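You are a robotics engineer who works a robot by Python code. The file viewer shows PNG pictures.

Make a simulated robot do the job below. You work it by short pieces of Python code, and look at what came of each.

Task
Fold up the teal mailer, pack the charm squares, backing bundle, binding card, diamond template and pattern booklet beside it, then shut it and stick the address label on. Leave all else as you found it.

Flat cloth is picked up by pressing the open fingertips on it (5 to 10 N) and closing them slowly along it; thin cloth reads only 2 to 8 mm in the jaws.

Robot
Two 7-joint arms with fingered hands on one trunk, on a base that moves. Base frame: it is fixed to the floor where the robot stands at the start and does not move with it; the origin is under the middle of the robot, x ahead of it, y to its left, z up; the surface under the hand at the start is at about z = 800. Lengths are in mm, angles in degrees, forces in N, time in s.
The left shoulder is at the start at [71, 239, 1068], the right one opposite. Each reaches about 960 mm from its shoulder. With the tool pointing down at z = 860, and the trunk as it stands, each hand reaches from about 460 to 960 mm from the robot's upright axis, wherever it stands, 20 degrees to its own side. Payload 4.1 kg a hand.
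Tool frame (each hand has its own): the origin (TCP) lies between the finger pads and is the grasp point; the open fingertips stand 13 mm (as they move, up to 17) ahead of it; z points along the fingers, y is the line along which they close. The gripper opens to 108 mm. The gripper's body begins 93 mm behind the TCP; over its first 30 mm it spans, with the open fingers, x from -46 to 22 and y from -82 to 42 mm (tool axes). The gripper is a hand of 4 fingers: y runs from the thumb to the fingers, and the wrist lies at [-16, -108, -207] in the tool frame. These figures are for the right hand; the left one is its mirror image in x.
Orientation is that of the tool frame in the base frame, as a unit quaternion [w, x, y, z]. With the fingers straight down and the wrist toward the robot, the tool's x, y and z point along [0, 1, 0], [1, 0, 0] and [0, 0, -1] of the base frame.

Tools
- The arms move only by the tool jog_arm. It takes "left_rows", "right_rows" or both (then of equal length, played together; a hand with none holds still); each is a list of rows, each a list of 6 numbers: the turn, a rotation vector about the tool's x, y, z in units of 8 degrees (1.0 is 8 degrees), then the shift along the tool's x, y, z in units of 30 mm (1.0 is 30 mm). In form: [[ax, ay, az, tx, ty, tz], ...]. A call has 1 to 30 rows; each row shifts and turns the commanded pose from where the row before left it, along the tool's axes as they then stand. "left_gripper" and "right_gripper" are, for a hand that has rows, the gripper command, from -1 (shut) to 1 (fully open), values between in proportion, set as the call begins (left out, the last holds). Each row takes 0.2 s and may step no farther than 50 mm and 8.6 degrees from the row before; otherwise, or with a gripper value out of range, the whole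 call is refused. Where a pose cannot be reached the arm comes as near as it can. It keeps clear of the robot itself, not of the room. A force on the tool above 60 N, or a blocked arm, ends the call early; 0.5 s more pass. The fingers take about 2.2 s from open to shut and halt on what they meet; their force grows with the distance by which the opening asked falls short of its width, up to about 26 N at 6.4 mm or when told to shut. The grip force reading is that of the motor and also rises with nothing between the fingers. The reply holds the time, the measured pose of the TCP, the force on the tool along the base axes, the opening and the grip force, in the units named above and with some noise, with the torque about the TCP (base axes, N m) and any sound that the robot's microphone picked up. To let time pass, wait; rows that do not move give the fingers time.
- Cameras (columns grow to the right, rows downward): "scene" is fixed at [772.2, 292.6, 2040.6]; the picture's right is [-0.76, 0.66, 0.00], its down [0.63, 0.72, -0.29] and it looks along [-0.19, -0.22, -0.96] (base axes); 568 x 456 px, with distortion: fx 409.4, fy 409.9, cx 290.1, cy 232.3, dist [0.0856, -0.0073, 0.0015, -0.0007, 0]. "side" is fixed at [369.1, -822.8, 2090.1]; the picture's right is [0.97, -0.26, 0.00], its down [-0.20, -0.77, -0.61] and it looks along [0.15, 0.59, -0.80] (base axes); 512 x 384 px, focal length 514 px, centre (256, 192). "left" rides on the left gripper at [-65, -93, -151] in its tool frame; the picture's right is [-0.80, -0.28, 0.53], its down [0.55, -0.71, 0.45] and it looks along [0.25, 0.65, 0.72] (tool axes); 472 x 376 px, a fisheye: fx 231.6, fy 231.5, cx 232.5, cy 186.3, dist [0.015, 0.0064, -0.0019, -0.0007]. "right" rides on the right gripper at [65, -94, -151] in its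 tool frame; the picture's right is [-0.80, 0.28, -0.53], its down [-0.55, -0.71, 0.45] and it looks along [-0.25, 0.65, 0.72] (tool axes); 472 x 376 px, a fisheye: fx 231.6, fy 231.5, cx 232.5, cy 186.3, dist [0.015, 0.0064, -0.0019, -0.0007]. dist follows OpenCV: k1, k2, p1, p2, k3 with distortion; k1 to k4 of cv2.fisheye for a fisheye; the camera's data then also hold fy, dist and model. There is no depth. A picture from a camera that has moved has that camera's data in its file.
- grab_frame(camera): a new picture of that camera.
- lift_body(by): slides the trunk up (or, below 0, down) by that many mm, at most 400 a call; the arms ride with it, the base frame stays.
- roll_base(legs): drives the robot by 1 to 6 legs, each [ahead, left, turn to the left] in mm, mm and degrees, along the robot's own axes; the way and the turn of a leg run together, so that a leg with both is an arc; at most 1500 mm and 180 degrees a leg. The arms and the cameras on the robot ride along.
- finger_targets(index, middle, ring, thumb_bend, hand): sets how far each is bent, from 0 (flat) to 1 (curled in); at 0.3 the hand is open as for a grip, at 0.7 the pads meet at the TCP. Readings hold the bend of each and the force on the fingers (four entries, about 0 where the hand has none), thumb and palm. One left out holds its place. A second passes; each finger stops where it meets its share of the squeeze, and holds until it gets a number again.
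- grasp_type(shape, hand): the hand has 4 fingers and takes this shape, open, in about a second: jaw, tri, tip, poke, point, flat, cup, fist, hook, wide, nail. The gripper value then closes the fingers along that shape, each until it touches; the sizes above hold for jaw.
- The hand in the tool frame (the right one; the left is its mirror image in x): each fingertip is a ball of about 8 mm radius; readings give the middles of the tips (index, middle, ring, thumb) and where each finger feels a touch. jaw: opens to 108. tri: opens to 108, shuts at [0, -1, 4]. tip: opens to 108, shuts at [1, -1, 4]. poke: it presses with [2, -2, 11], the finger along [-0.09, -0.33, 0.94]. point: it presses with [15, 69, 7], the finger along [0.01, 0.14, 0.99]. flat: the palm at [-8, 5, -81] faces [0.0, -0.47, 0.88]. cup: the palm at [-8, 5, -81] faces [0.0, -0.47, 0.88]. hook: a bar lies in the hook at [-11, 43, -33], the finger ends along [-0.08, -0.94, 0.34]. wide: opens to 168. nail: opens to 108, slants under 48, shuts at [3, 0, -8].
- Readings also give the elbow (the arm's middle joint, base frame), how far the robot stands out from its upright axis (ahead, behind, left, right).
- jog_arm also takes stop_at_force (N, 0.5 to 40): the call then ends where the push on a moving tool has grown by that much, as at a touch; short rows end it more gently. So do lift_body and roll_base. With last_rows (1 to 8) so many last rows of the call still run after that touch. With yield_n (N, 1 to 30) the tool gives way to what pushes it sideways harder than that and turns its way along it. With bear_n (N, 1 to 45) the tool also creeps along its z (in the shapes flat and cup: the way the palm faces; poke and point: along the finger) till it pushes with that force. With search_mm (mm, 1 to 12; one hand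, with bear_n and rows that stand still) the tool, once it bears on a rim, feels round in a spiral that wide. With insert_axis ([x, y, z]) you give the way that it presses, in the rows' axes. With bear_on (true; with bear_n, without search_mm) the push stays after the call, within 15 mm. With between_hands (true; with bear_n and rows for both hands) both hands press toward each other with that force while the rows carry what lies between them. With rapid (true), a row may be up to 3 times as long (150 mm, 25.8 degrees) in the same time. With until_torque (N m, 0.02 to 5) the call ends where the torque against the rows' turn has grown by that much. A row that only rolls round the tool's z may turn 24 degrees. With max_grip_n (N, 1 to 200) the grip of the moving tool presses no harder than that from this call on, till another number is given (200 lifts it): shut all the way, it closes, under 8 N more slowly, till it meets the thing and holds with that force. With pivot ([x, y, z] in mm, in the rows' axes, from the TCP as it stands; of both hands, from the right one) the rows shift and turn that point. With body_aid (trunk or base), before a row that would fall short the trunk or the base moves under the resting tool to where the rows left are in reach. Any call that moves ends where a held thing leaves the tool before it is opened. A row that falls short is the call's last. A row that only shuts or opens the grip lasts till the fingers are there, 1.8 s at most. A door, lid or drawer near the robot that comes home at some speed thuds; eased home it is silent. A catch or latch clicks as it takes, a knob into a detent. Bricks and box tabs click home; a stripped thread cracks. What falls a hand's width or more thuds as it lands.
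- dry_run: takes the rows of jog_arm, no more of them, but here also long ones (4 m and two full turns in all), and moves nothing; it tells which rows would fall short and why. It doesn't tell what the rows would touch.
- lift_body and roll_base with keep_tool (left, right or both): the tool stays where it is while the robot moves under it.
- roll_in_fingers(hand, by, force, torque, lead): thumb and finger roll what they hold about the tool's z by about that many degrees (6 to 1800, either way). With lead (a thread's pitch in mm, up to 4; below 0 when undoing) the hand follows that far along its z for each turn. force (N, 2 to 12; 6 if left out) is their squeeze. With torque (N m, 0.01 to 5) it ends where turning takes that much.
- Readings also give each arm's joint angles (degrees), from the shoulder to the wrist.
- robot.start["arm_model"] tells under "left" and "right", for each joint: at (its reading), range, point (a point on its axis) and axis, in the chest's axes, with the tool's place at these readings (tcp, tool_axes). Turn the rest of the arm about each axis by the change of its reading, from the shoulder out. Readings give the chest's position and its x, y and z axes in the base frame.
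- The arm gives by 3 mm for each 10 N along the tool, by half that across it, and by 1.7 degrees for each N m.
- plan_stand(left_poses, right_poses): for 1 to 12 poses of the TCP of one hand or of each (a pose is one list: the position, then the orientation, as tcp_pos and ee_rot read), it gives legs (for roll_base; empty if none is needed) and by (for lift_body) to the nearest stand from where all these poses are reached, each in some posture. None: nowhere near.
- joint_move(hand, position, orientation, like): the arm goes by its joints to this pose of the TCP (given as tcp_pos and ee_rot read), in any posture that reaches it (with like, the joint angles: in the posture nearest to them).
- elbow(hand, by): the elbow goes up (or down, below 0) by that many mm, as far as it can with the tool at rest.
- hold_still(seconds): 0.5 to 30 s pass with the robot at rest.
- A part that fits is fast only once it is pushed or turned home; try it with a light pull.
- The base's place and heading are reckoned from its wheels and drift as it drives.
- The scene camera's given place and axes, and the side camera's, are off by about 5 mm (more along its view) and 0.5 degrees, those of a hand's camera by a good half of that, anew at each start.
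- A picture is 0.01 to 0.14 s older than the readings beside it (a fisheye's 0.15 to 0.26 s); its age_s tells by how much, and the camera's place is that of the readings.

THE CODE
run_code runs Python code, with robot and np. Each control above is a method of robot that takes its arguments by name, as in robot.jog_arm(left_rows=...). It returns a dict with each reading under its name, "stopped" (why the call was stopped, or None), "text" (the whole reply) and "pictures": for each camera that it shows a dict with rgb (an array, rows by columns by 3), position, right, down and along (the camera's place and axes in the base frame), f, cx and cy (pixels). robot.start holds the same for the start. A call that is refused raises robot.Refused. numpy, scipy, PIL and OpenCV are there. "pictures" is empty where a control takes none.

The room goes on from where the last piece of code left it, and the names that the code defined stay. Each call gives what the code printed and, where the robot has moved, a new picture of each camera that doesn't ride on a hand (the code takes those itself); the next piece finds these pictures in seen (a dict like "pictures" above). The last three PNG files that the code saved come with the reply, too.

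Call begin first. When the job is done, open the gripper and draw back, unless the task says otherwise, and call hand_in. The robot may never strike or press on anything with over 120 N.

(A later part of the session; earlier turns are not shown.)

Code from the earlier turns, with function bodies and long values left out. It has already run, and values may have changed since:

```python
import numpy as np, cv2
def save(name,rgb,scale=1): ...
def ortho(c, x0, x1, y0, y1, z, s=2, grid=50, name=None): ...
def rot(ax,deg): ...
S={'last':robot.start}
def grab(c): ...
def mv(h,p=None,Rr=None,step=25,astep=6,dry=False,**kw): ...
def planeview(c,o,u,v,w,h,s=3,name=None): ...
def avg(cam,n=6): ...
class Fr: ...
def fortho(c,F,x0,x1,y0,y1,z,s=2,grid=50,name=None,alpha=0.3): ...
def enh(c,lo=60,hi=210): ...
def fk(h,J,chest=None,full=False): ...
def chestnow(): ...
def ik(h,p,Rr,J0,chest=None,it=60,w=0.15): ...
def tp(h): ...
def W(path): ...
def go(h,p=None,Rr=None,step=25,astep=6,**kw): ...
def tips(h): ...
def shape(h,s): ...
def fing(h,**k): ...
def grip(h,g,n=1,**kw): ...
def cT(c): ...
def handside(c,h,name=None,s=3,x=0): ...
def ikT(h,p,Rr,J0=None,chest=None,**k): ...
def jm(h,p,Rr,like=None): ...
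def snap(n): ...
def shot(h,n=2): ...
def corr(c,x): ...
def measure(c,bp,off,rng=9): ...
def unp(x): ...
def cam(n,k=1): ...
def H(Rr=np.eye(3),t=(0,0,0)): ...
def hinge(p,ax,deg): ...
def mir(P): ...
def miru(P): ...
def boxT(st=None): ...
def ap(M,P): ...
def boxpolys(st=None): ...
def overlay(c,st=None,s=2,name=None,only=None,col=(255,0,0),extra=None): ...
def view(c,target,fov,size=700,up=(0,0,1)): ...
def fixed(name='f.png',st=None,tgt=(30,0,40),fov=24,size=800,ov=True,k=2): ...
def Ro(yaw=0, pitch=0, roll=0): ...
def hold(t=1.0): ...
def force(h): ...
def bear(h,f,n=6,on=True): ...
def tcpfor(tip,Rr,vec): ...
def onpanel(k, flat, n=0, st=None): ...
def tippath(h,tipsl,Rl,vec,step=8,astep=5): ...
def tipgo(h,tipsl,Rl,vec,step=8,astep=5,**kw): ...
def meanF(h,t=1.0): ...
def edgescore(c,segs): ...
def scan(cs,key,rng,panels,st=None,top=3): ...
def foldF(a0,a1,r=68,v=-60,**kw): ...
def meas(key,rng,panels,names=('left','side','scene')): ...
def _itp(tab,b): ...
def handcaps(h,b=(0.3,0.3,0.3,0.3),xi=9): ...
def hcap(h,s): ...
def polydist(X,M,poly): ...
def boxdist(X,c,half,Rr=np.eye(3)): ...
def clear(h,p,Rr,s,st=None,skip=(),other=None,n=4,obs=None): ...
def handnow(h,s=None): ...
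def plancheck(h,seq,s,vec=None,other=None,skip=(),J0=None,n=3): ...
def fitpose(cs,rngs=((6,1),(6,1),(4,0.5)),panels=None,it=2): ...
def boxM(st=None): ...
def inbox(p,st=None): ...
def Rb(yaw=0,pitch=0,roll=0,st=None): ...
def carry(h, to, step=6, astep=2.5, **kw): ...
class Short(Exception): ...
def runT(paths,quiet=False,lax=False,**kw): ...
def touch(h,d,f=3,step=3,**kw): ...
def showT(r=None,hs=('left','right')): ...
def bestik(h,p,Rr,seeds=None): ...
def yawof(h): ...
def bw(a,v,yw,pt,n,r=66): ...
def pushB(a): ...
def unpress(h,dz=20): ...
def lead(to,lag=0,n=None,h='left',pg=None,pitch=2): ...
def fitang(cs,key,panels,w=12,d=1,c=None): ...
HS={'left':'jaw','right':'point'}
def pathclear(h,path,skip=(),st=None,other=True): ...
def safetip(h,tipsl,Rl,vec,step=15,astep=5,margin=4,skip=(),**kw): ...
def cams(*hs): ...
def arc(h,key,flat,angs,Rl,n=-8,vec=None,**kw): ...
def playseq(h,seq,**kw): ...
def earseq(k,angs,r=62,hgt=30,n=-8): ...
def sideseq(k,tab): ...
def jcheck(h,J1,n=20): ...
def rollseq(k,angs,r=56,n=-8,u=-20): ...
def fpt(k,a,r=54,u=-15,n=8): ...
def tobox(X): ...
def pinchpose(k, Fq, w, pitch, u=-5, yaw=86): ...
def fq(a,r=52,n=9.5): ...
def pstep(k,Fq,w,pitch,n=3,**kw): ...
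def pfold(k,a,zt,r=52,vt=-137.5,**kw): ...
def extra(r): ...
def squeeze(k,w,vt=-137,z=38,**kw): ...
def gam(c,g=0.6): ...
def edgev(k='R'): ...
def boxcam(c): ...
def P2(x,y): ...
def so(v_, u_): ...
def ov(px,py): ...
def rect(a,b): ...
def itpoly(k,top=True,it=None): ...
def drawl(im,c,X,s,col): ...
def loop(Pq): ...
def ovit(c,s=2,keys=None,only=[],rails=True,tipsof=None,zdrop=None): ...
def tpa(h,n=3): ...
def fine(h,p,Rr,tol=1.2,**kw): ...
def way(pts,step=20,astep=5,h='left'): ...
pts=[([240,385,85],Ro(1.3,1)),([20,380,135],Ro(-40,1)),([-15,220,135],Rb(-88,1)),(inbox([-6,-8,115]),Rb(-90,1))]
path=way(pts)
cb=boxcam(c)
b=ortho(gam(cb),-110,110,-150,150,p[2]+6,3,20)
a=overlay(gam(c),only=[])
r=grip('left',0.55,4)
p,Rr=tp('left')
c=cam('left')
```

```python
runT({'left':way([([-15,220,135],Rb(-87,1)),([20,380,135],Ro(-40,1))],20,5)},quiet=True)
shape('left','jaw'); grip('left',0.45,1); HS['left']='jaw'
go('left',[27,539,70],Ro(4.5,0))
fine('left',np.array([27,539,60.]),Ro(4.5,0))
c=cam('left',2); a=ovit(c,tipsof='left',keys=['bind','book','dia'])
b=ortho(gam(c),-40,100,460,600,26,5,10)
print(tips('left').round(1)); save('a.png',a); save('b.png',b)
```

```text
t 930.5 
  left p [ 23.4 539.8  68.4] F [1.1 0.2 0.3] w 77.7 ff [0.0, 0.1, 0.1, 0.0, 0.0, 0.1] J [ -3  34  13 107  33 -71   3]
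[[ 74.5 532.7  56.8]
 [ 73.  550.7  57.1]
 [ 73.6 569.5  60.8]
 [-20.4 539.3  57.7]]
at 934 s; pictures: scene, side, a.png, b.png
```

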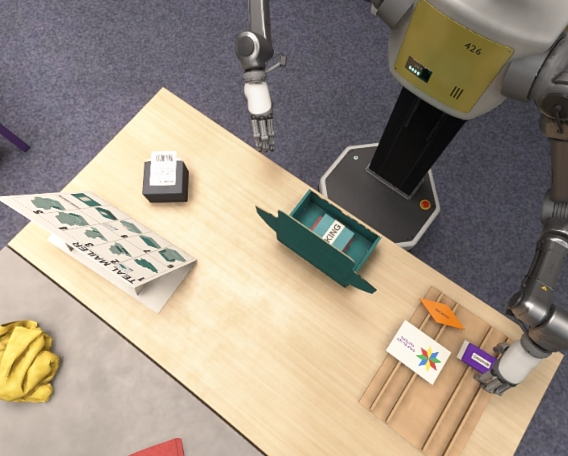

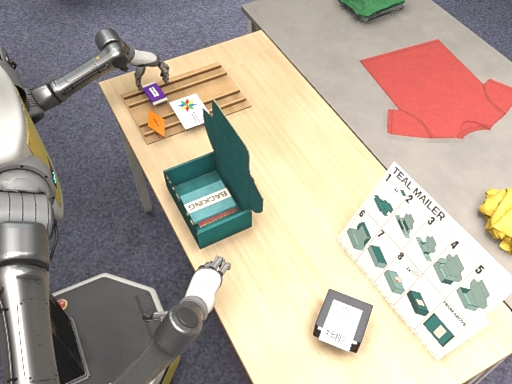

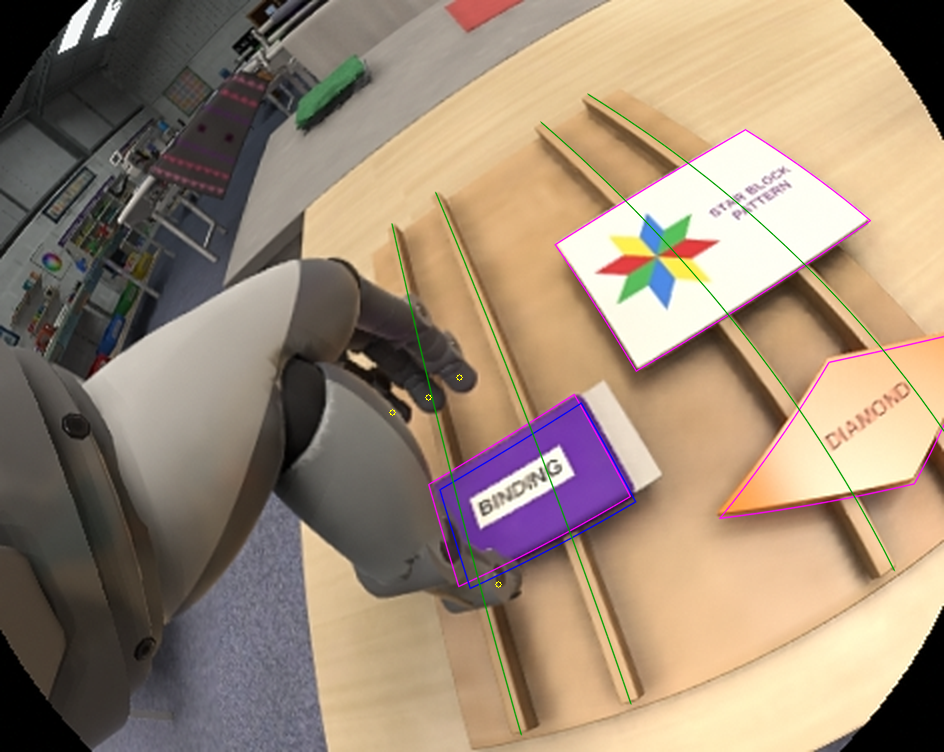

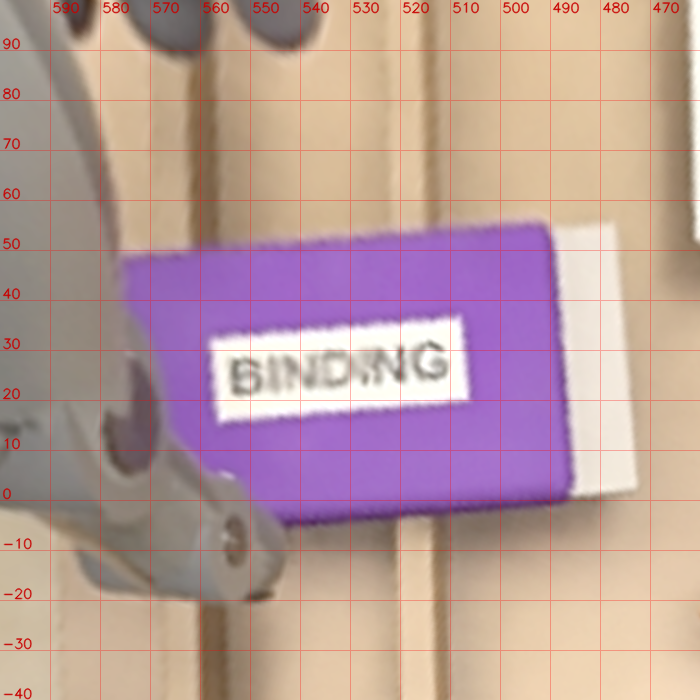

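```python
go('left',[26,538.5,26.5],Ro(4.7,0),step=4,stop_at_force=3,lax=True)
print(tips('left').round(1))
r=grip('left',-0.1,6,max_grip_n=8); r=hold(0.6); showT(r,('left',)); print(tips('left').round(1))
p,Rr=tp('left'); go('left',p+[0,0,15],Rr,step=3,lax=True); print(meanF('left'))
c=cam('left'); save('a.png',ovit(c,tipsof='left',rails=False,keys=[]))
```

```text
t 936.8 STOP: stopped in row 9 (left hand): the force on the tool changed by as much as was asked; the commanded pose now li
  left p [ 27.1 538.6  30.2] F [0.5 0.2 0.7] w 77.7 ff [0.1, 0.1, 0.4, 0.0, 0.1, 0.1] J [ -3  32  11 102  31 -66   2]
[[ 74.2 534.1  25.5]
 [ 72.5 552.   25.9]
 [ 71.1 570.9  31.5]
 [-20.8 539.7  27.2]]
t 939.9 
  left p [ 27.1 538.5  30.6] F [ 0.5 -0.6  1.3] w 52.0 ff [4.1, 1.9, 2.4, 0.0, 7.2, 0.1] J [ -3  32  11 102  31 -66   2]
   left_touch [[-8.7, 27.4, 3.5], [10.0, 27.2, 3.7], [28.1, 29.5, 4.2], [3.3, -29.6, 3.4]]
[[ 60.7 532.4  26.7]
 [ 59.2 551.   27. ]
 [ 57.7 569.1  30.9]
 [ -9.2 537.7  27.2]]
t 941.4 
  left p [ 25.5 538.2  43.6] F [ 0.3 -0.8 -0.4] w 52.1 ff [3.9, 1.9, 1.3, 0.0, 7.1, 0.1] J [ -3  32  11 104  32 -68   3]
   left_touch [[-9.0, 26.7, 4.4], [9.6, 27.2, 4.3], [27.5, 27.1, 0.6], [3.2, -29.5, 3.1]]
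[-0.17  0.12 -0.18]
at 942 s; pictures: scene, side, a.png
```

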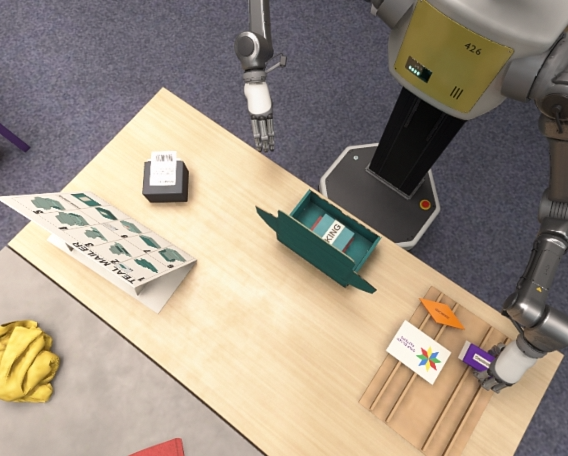

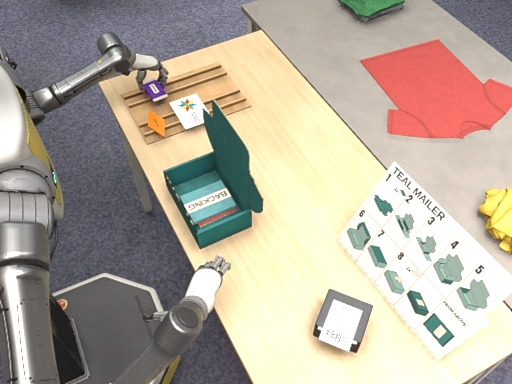

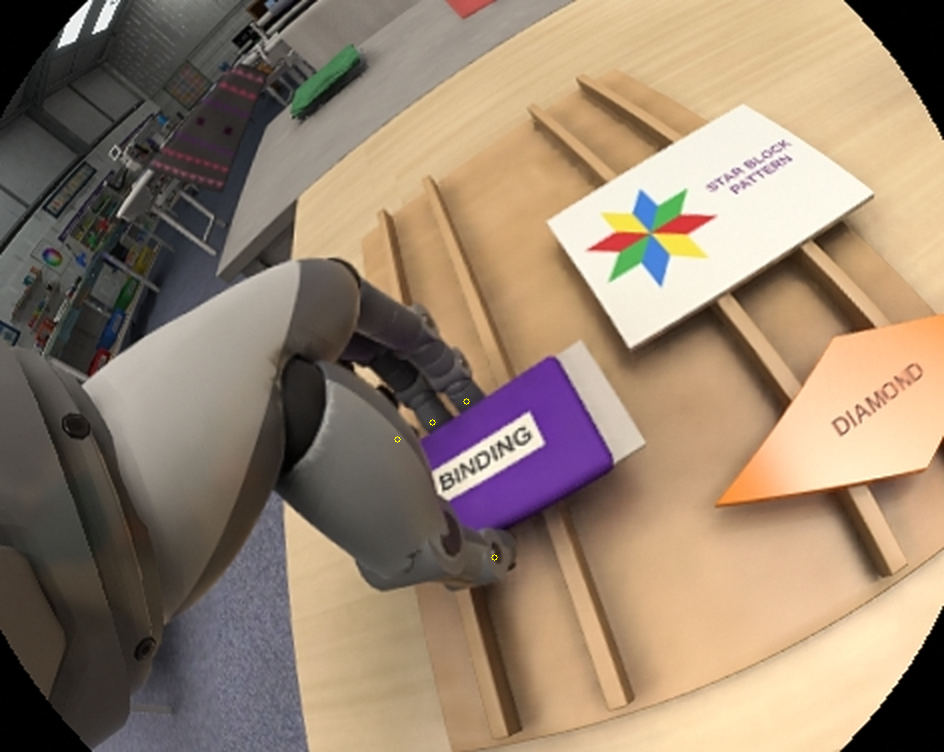

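```python
HS['left']=(0.5,0.5,0.5,0.5)
pts=[([25,538,80],Ro(4.7)),([-20,380,130],Ro(-10)),([-25,150,135],Rb(-15)),(inbox([0,7,120]),Rb(0))]
path=way(pts); print(pathclear('left',path[2:]))
for z in (120,80,43): print(z,clear('left',inbox([3,7,z]),Rb(0),(0.42,0.42,0.42,0.42)))
runT({'left':way(pts[:2],15,4)},quiet=True); 
runT({'left':way(pts[2:],15,4)})
c=cam('left',2); save('a.png',overlay(gam(c),only=['F','B','L','R']))
save('b.png',ortho(gam(boxcam(c)),-110,110,-150,150,29,3,20))
```

```text
(20, 'mid1', 'lid', 28, 29)
120 [(12, 'mid1', 'lid'), (38, 'mid3', 'B'), (43, 'th3', 'F'), (50, 'palm', 'tuck')]
80 [(12, 'mid1', 'lid'), (16, 'mid2', 'B'), (32, 'th3', 'F'), (64, 'idx3', 'base')]
43 [(11, 'mid1', 'B'), (11, 'mid1', 'lid'), (27, 'idx3', 'base'), (31, 'idx3', 'table')]
t 952.1 
  left p [  2.5   0.5 118.1] F [ 0.3  1.3 -0.4] w 52.5 ff [3.9, 1.8, 1.5, 0.0, 7.5, 0.1] J [  19    8  -53  117  -13 -102   57]
   left_touch [[-9.0, 26.8, 3.5], [9.6, 26.2, 3.9], [26.9, 28.1, -0.1], [3.3, -29.8, 2.5]]
at 952 s; pictures: scene, side, a.png, b.png
```

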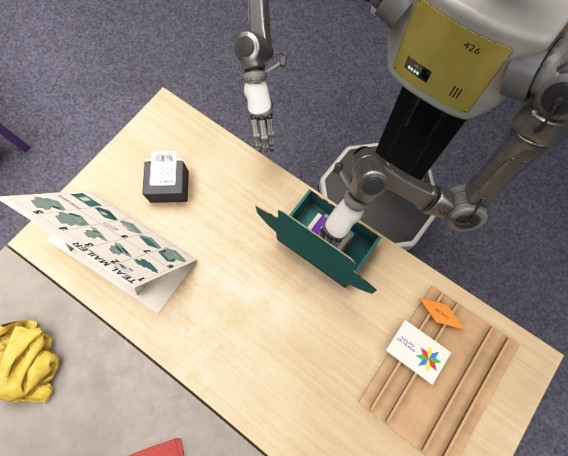

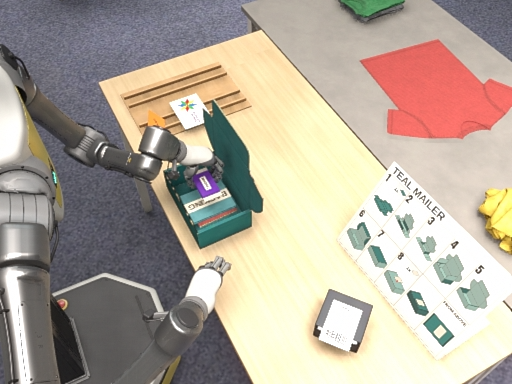

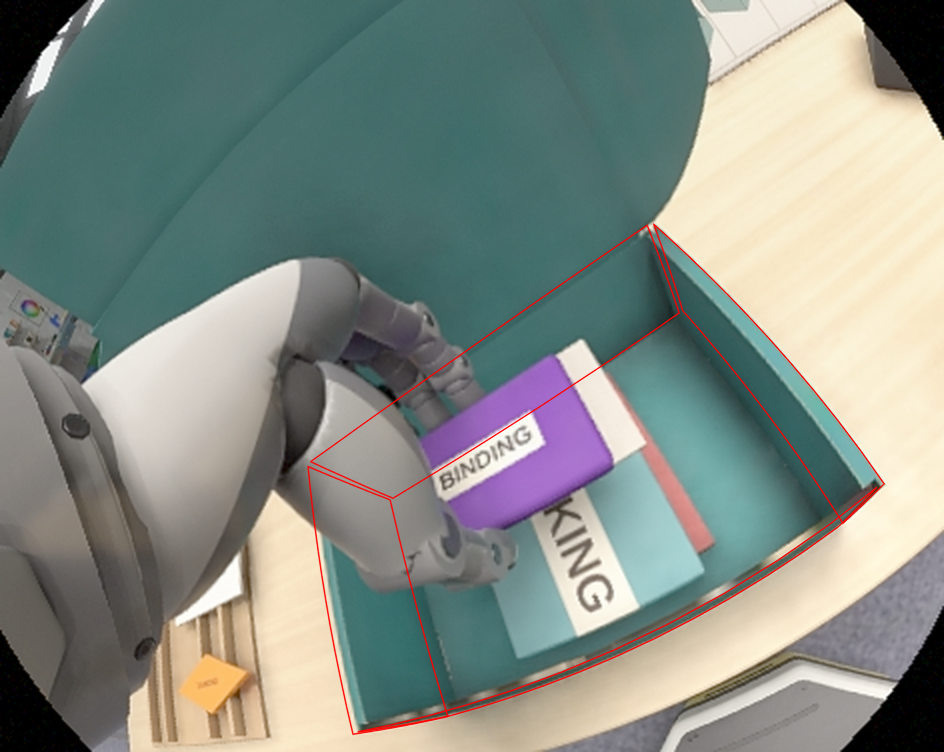

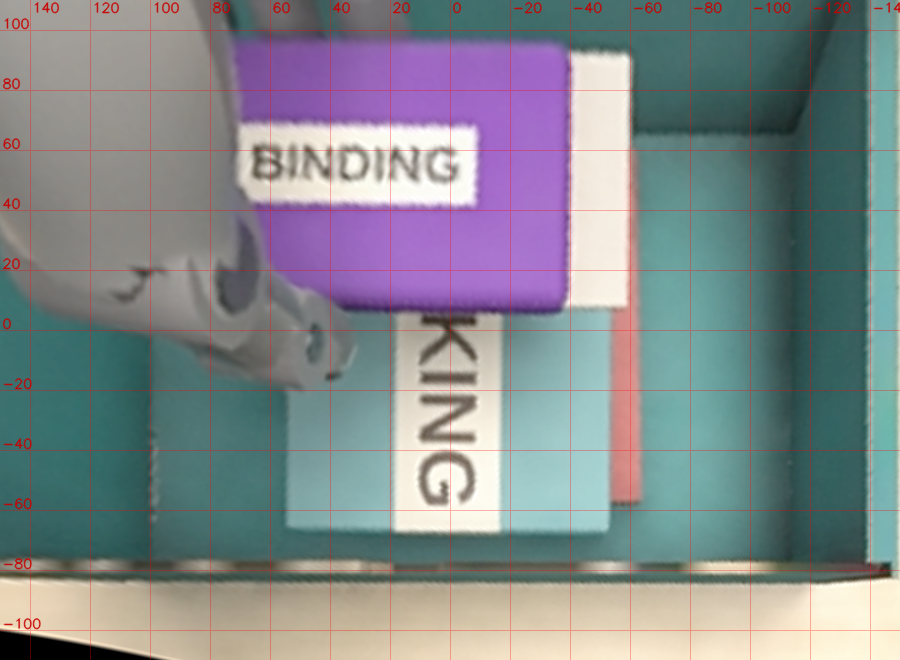

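```python
go('left',inbox([1,7,55]),Rb(0),step=6,stop_at_force=3)
touch('left',[0,0,-20],2.5,step=2); print(tips('left').round(1))
r=grip('left',0.25,4); showT(r,('left',)); print(extra(r))
p,Rr=tp('left'); go('left',p+[-3,0,85],Rr,step=10,stop_at_force=3)
c=cam('left'); save('a.png',overlay(gam(c),only=[]))
runT({'left':way([([-25,150,135],Rb(-10)),([-30,380,120],Ro(0))],20,5)},quiet=True)
for s in ('tri','tip'):
    r=shape('left',s); 
    for g in (0.4,0.05):
        r=grip('left',g,3); print(s,g,r['left_gripper_width'],r['left_fingertips'],r['left_bend'])
```

```text
t 955.1 
  left p [ 3.3  5.3 54.7] F [-0.  -0.2  0.2] w 52.5 ff [3.9, 1.4, 1.7, 0.1, 7.0, 0.0] J [ 16  11 -56 111 -13 -92  62]
   left_touch [[-9.0, 26.5, 3.5], [10.7, 27.0, 3.9], [27.3, 26.4, -0.3], [2.4, -29.9, 2.8]]
t 957.3 STOP: stopped in row 8 (left hand): the force on the tool changed by as much as was asked; the commanded pose now li
  left p [ 5.2  3.4 42.5] F [ 0.4  0.4 -0.1] w 52.1 ff [4.1, 1.8, 1.5, 0.0, 7.1, 0.1] J [ 16  12 -57 109 -14 -91  63]
   left_touch [[-9.0, 26.8, 3.7], [10.3, 27.2, 4.4], [26.9, 27.5, 0.4], [3.1, -29.9, 3.0]]
[[ 38.7  -5.5  38.5]
 [ 38.8  12.5  39.2]
 [ 38.2  30.9  42.5]
 [-31.    5.2  39. ]]
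t 959.0 
  left p [ 3.3  5.  43.2] F [-0.5  0.4  0.1] w 68.2 ff [0.0, 0.0, 0.1, 0.1, 0.0, 0.0] J [ 16  12 -57 109 -14 -91  63]
{}
t 963.0 
  left p [  0.5   2.9 127.4] F [ 0.3 -0.8  1.1] w 68.2 ff [0.0, 0.0, 0.0, 0.0, 0.0, 0.1] J [  21    9  -53  119  -11 -105   58]
tri 0.4 74.8 [[-8.8, 45.0, 3.8], [9.5, 46.3, 4.3], [26.9, -7.3, -59.5], [4.8, -45.8, 2.8]] [0.42, 0.42, 0.95, 0.42]
tri 0.05 56.3 [[-9.0, 34.7, 4.1], [9.1, 36.9, 4.2], [26.9, -6.6, -60.1], [2.1, -35.8, 2.5]] [0.49, 0.49, 0.95, 0.5]
tip 0.4 78.2 [[0.0, 45.5, 5.1], [9.6, -4.2, -51.6], [26.9, -6.6, -60.1], [5.0, -45.5, 3.3]] [0.42, 0.93, 0.95, 0.41]
tip 0.05 55.8 [[-0.1, 34.7, 5.3], [9.4, -4.0, -50.2], [26.9, -8.0, -60.1], [3.2, -36.2, 2.3]] [0.49, 0.93, 0.95, 0.49]
at 975 s; pictures: scene, side, a.png
```

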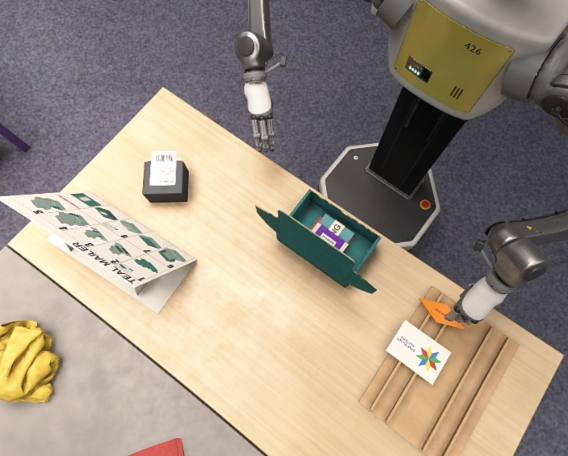

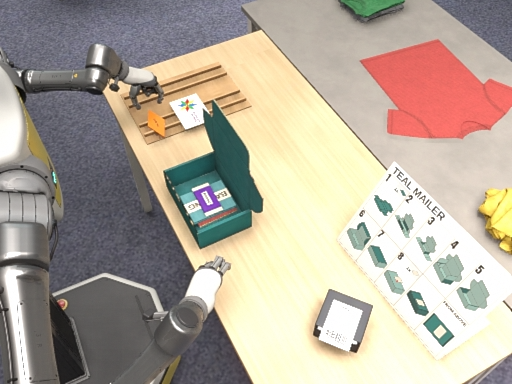

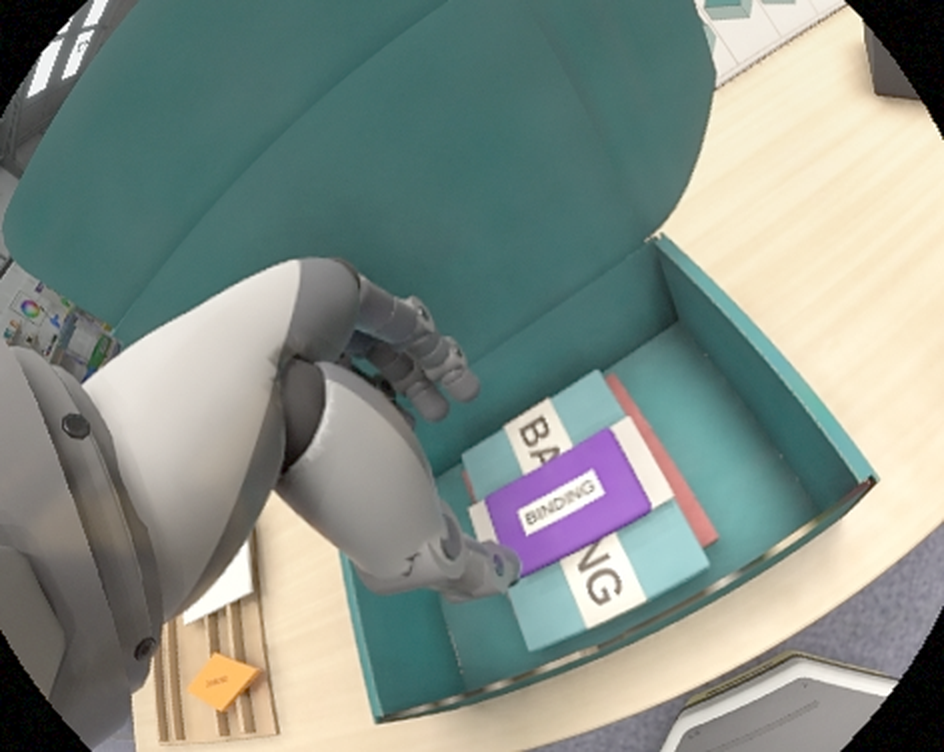

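```python
shape('left','tri'); grip('left',0.5,2); HS['left']=(0.4,0.4,0.95,0.4)
go('left',[-21,430,60],Ro(1.4,0),quiet=True); c1=cam('left',2)
go('left',[-21,385,55],Ro(1.4,0))
fine('left',np.array([-21,385,50.]),Ro(1.4,0))
c=cam('left',2); a=ovit(c,tipsof='left',keys=['book','dia'])
b=np.hstack([ortho(cc,-75,35,300,470,20.5,5,10) for cc in (c1,c)])
print(tips('left').round(1)); save('a.png',a); save('b.png',b)
```

```text
t 979.8 
  left p [-21.8 383.4  55.1] F [ 0.4  0.2 -0.7] w 81.1 ff [0.0, 0.1, 0.0, 0.0, 0.0, 0.0] J [-11  44 -16 124  17 -65  37]
[[ 27.  376.7  45.5]
 [ 25.9 396.   44.6]
 [-29.2 411.4 107.5]
 [-69.6 388.2  46.6]]
at 983 s; pictures: scene, side, a.png, b.png
```

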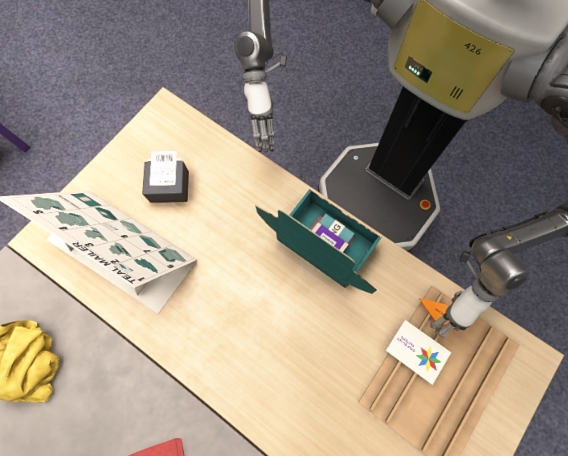

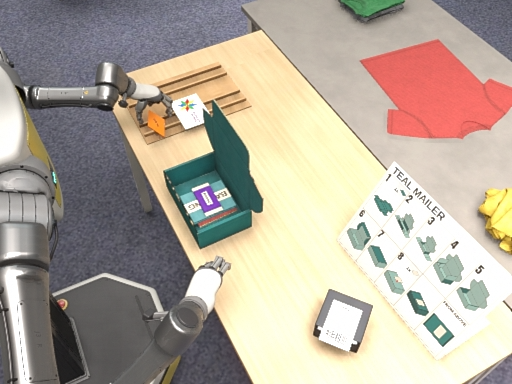

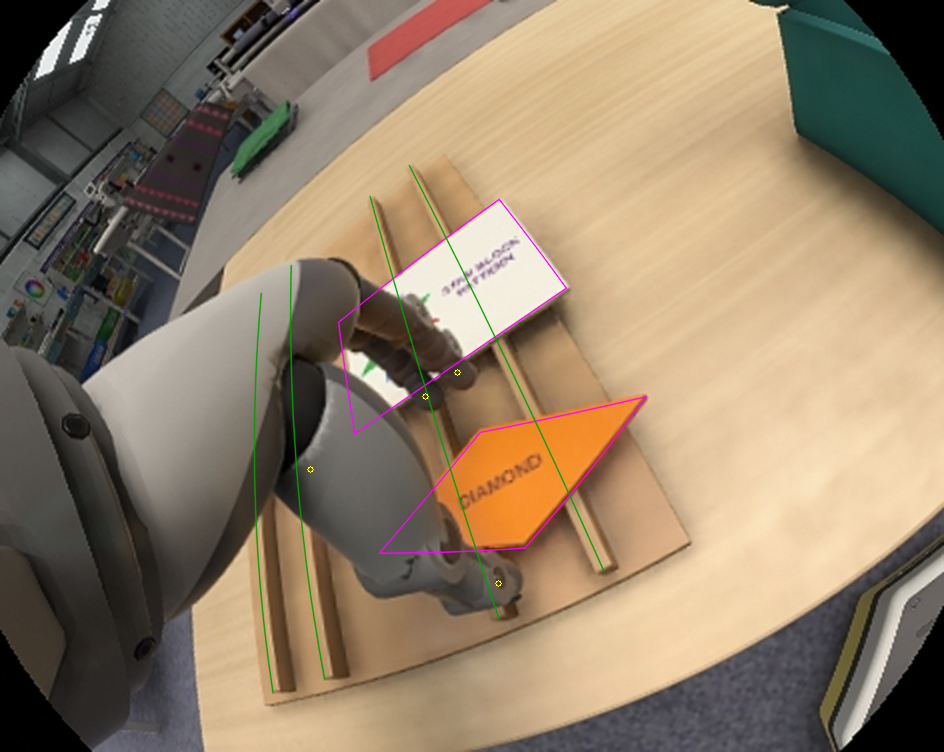

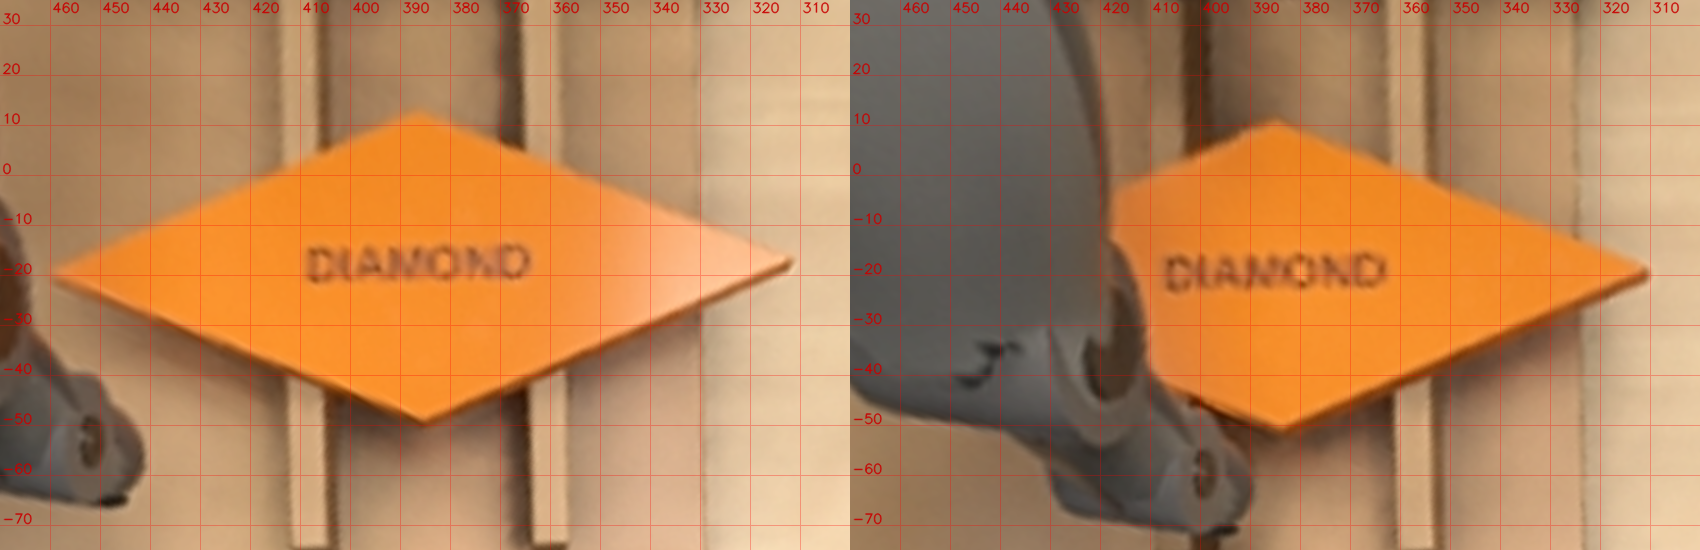

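```python
go('left',[-67,384,44],Ro(1.4,0),step=10,quiet=True)
touch('left',[0,0,-16],1.5,step=1); r=hold(0.5); showT(r,('left',)); print(tips('left').round(1))
p,Rr=tpa('left'); print(p, np.mean([tips('left') for _ in range(1)],0))
go('left',p+[0,0,10],Rr,step=5,quiet=True)
```

```text
t 986.5 STOP: stopped in row 7 (left hand): the force on the tool changed by as much as was asked; the commanded pose now li
  left p [-66.8 381.5  39.6] F [0.2 0.5 0.8] w 81.1 ff [0.0, 0.0, 0.0, 0.0, 0.0, 0.0] J [-18  43 -16 127  13 -61  36]
t 987.0 
  left p [-66.8 381.5  39.8] F [-0.3 -0.4 -0.5] w 81.1 ff [0.0, 0.0, 0.0, 0.0, 0.1, 0.0] J [-18  44 -16 127  13 -61  36]
[[ -18.   373.2   36.1]
 [ -19.4  391.6   35.8]
 [ -74.   408.    98.1]
 [-114.5  385.3   37. ]]
[-66.78720535 381.47341874  39.8       ] [[ -18.00177563  373.17678487   36.0533063 ]
 [ -19.37439586  391.55378969   35.82613306]
 [ -74.03586547  407.99535187   98.09626051]
 [-114.46989457  385.31792927   37.03036336]]
at 989 s; pictures: scene, side
```

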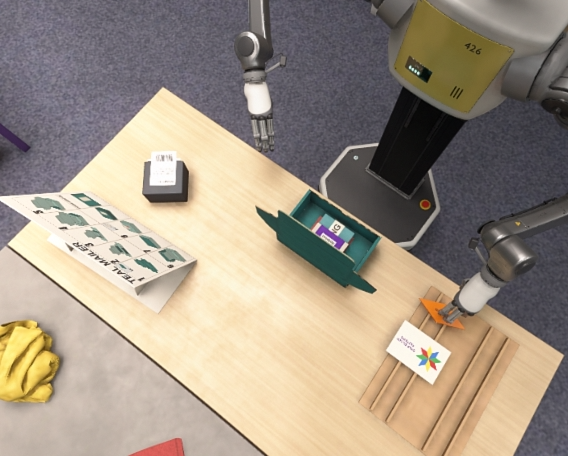

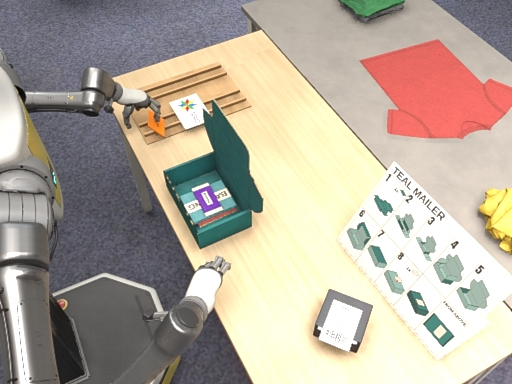

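```python
touch('left',[0,0,-22],3,step=1); r=hold(0.5); showT(r,('left',)); print(tips('left').round(1))
r=bear('left',3,4,on=False); print(tips('left').round(1))
p,Rr=tp('left'); go('left',p+[0,0,12],Rr,step=5,quiet=True)
```

```text
t 992.8 STOP: stopped in row 15 (left hand): the force on the tool changed by as much as was asked; the commanded pose now l
  left p [-66.5 384.2  39.2] F [-0.7  0.   2. ] w 81.2 ff [0.0, 1.6, 0.0, 0.1, 0.1, 0.1] J [-18  43 -16 127  12 -61  36]
   left_touch [None, [11.3, 48.8, 13.5], None, None]
t 993.3 
  left p [-66.5 384.2  39.2] F [-0.4  1.8  2.3] w 81.2 ff [0.1, 1.5, 0.0, 0.1, 0.0, 0.0] J [-18  43 -16 127  12 -61  36]
   left_touch [None, [11.2, 49.2, 14.0], None, None]
[[ -17.7  375.9   35.8]
 [ -19.1  395.5   36.1]
 [ -74.2  410.7   97.5]
 [-114.2  388.    36.1]]
t 994.3 
  left p [-66.7 384.   38.8] F [ 0.2 -0.9  1.8] w 80.7 ff [0.0, 1.7, 0.0, 0.0, 0.0, 0.0] J [-18  43 -16 127  12 -61  36]
   left_touch [None, [9.8, 48.1, 12.7], None, None]
[[ -17.9  375.7   35.5]
 [ -18.6  394.2   35.3]
 [ -74.5  410.5   97. ]
 [-114.3  387.8   35.6]]
at 995 s; pictures: scene, side
```

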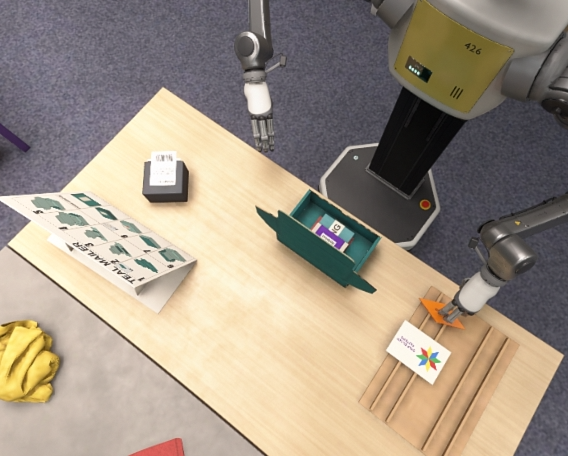

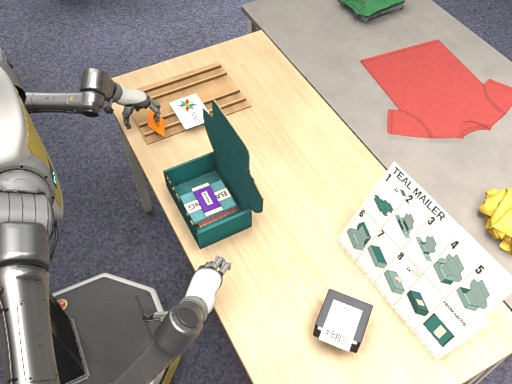

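```python
go('left',[-19.5,384.5,45],Ro(1.2,0),step=10,quiet=True)
fine('left',np.array([-19.5,384.5,42.]),Ro(1.2,0))
go('left',[-19.5,384.5,26.5],Ro(1.2,0),step=2,stop_at_force=3,lax=True)
print(tips('left').round(1))
c=cam('left'); a=ovit(c,tipsof='left',keys=[],rails=False)
r=grip('left',-0.15,8,max_grip_n=5); r=hold(0.6); showT(r,('left',)); print(tips('left').round(1))
c=cam('left'); save('a.png',np.hstack([a,ovit(c,tipsof='left',keys=[],rails=False)]))
```

```text
t 1002.1 
  left p [-21.7 384.2  26.2] F [0.1 0.3 0.4] w 80.8 ff [0.1, 0.0, 0.1, 0.0, 0.1, 0.0] J [-11  42 -17 120  15 -61  35]
[[ 27.1 376.   22.3]
 [ 27.1 395.5  22. ]
 [-28.8 411.   84.4]
 [-69.4 388.   23.6]]
t 1005.3 
  left p [-22.  384.6  26.5] F [ 1.  -0.2  0. ] w 53.1 ff [2.0, 2.6, 0.0, 0.1, 4.2, 0.1] J [-11  42 -17 120  16 -61  35]
   left_touch [[-7.6, 28.2, 4.1], [6.5, 28.2, 3.8], None, [0.9, -29.4, 2.4]]
[[ 13.3 376.2  21.7]
 [ 11.4 395.2  21.9]
 [-28.2 411.3  95.8]
 [-57.2 387.3  23.4]]
at 1005 s; pictures: scene, side, a.png
```

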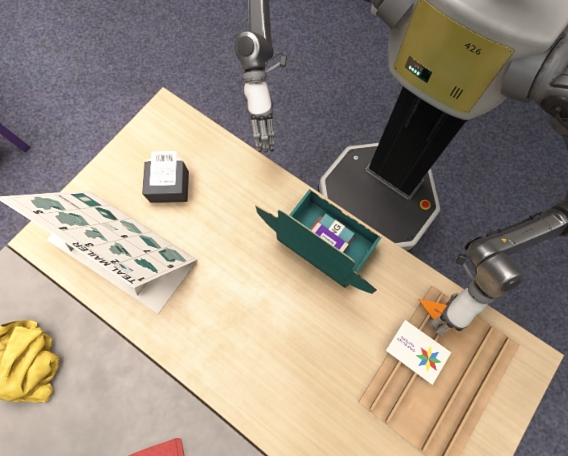

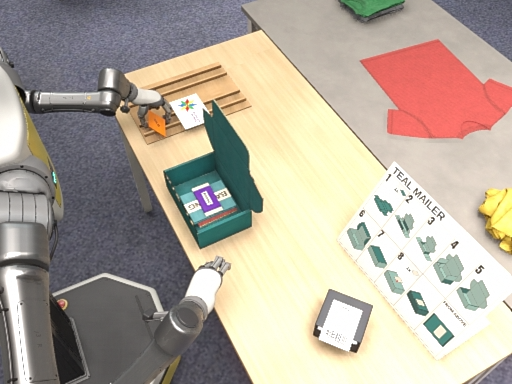

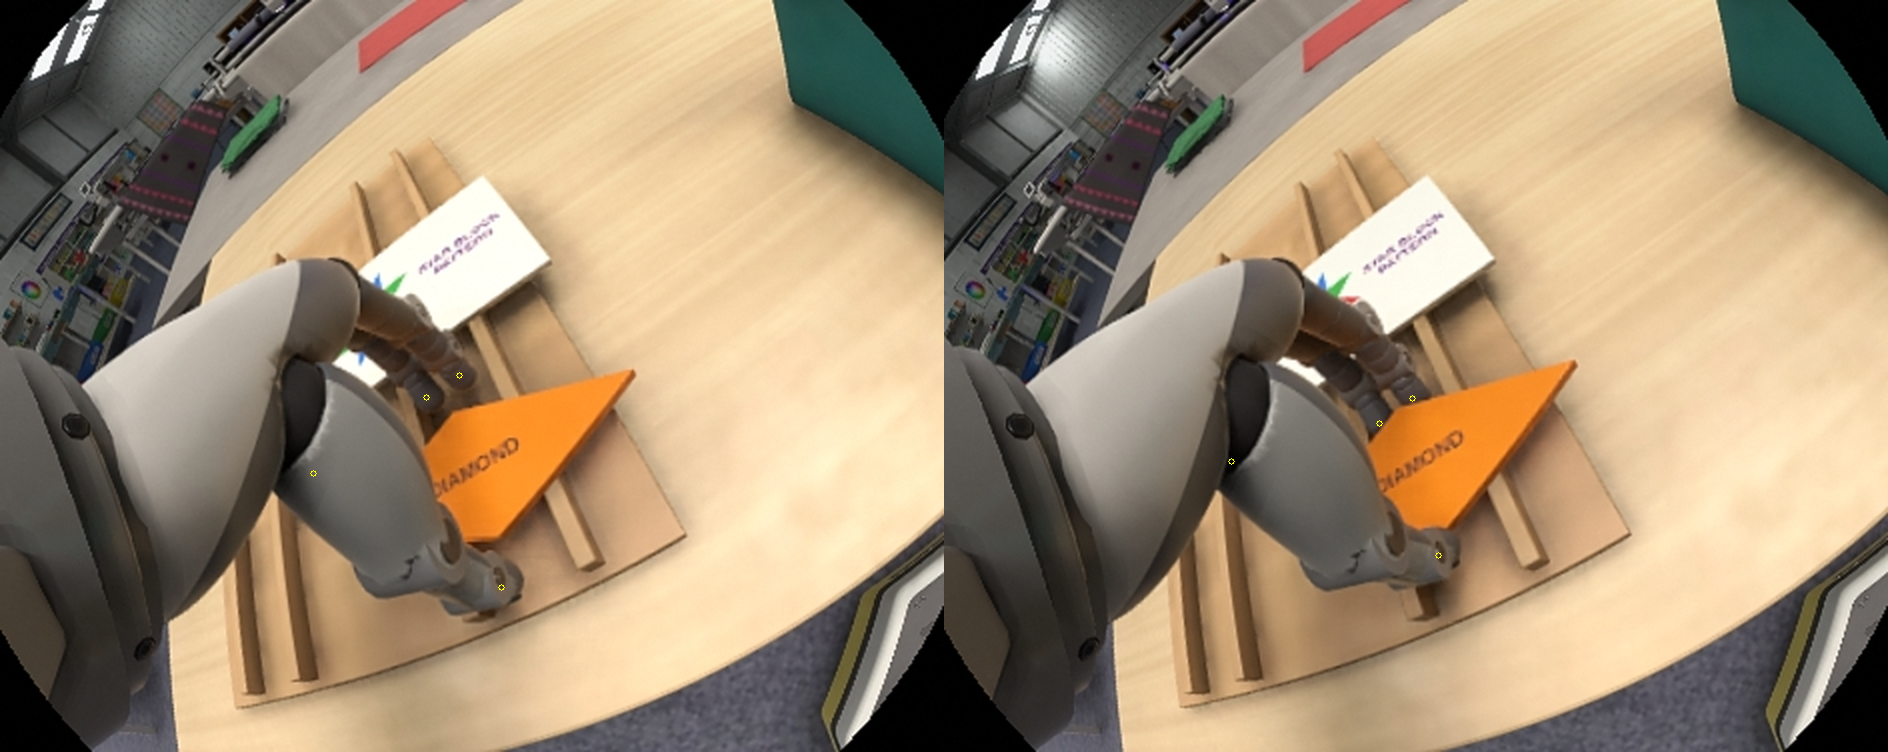

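```python
p,Rr=tp('left'); go('left',p+[0,0,15],Rr,step=3,lax=True); print(meanF('left'))
assert S['last']['left_finger forces'][4]>2 and S['last']['left_gripper_width']>48
HS['left']=(0.5,0.5,0.95,0.5)
pts=[([-21,384,90],Ro(1.2)),([-25,300,130],Ro(-5)),([-25,150,135],Rb(-10)),(inbox([1,0,120]),Rb(0))]
path=way(pts); print(pathclear('left',path[2:]))
runT({'left':way(pts,12,4)})
c=cam('left',2); save('a.png',overlay(gam(c),only=[]))
save('b.png',ortho(gam(boxcam(c)),-110,110,-150,150,38,3,20))
```

```text
t 1006.8 
  left p [-21.  383.7  41.4] F [-0.  -0.6 -0.3] w 53.2 ff [2.2, 2.2, 0.1, 0.1, 4.0, 0.0] J [-11  44 -16 122  16 -63  36]
   left_touch [[-8.3, 29.4, 3.7], [6.9, 28.0, 4.2], None, [1.6, -28.6, 2.5]]
[ 0.07 -0.   -0.51]
(19, 'mid1', 'lid', 21, 22)
t 1017.1 
  left p [  3.4  -3.9 118.7] F [-0.4 -0.2 -1.3] w 52.7 ff [2.1, 2.2, 0.0, 0.0, 3.9, 0.1] J [  20    8  -54  117  -12 -103   58]
   left_touch [[-7.6, 28.9, 3.3], [6.9, 27.9, 3.8], None, [0.7, -28.5, 3.9]]
at 1017 s; pictures: scene, side, a.png, b.png
```

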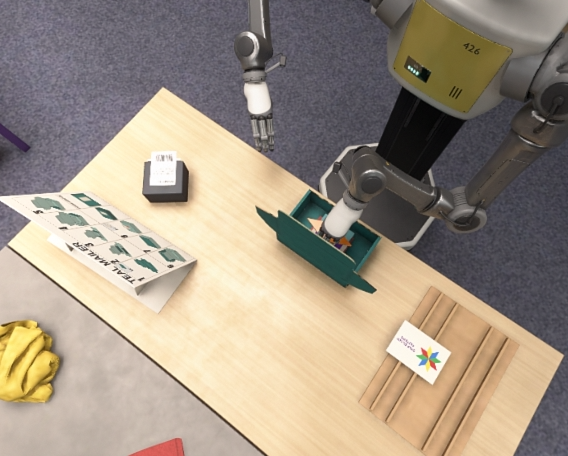

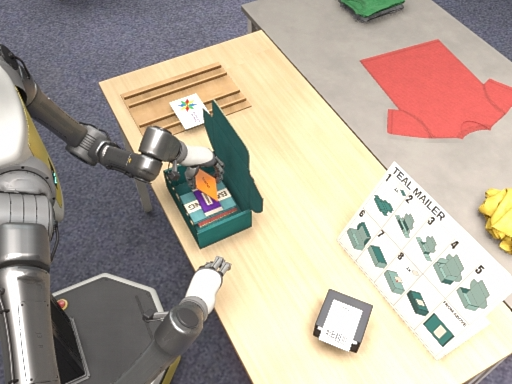

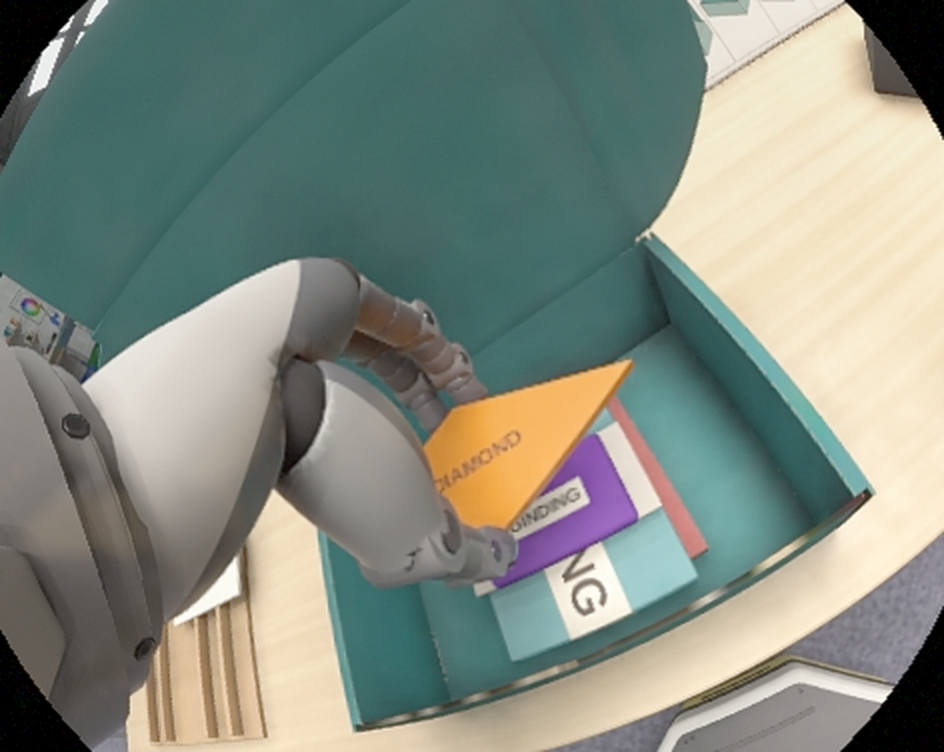

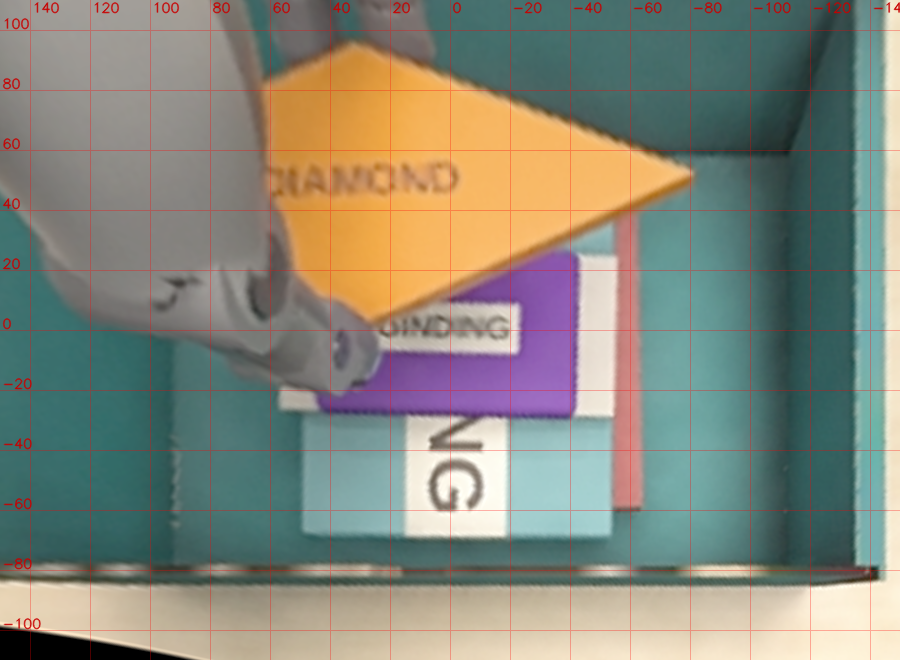

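```python
go('left',inbox([0,0,58]),Rb(0),step=6,stop_at_force=3)
touch('left',[0,0,-16],2.5,step=2); print(tips('left').round(1))
r=grip('left',0.35,4); showT(r,('left',)); print(extra(r))
p,Rr=tp('left'); go('left',p+[-3,0,80],Rr,step=10,stop_at_force=3)
c=cam('left'); a=overlay(gam(c),only=[])
runT({'left':way([([-25,150,135],Rb(-10)),([0,380,120],Ro(0))],20,5)},quiet=True)
r=shape('left','wide'); r=grip('left',0.5,2); print(r['left_gripper_width'],r['left_fingertips'],r['left_bend'])
go('left',[110,382,70],Ro(1.2))
c=cam('left',2); save('a.png',np.hstack([a,ovit(c,tipsof='left',keys=['book'])]))
save('b.png',ortho(c,40,180,300,480,22,4,10))
```

```text
t 1020.0 
  left p [ 3.  -3.5 59.6] F [-0.5 -0.3 -0.3] w 52.3 ff [2.1, 2.2, 0.0, 0.0, 3.8, 0.1] J [ 17  10 -56 111 -14 -93  62]
   left_touch [[-8.2, 29.0, 4.2], [7.3, 26.7, 3.4], None, [2.2, -29.2, 2.7]]
t 1022.2 STOP: stopped in row 8 (left hand): the force on the tool changed by as much as was asked; the commanded pose now li
  left p [ 3.4 -3.4 46.3] F [ 0.2 -0.   1.2] w 52.2 ff [2.4, 2.7, 0.1, 0.0, 4.0, 0.0] J [ 16  10 -56 109 -14 -91  62]
   left_touch [[-8.2, 28.5, 5.5], [8.4, 27.8, 5.8], None, [0.9, -30.0, 3.0]]
[[ 39.1 -12.4  41.7]
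 [ 36.6   7.3  43.1]
 [ -3.2  23.4 115.6]
 [-30.5  -2.   45.1]]
t 1024.1 
  left p [ 3.3 -3.4 46. ] F [-0.9  0.2 -0.4] w 73.0 ff [0.0, 0.1, 0.0, 0.0, 0.1, 0.0] J [ 16  10 -56 109 -14 -91  62]
{}
t 1027.9 
  left p [ -0.3  -3.5 127.1] F [0.2 0.1 0.4] w 73.0 ff [0.1, 0.1, 0.0, 0.1, 0.1, 0.0] J [  20    7  -53  118  -12 -104   57]
126.5 [[-9.2, 69.9, -1.2], [10.1, 70.1, -0.6], [26.9, 70.5, -4.6], [8.1, -69.4, -3.6]] [0.27, 0.26, 0.25, 0.02]
t 1036.8 
  left p [110.3 380.8  70. ] F [-0.5 -0.3 -0.4] w 126.2 ff [0.0, 0.0, 0.0, 0.0, 0.1, 0.0] J [  9  42 -19 108  24 -67  33]
at 1037 s; pictures: scene, side, a.png, b.png
```

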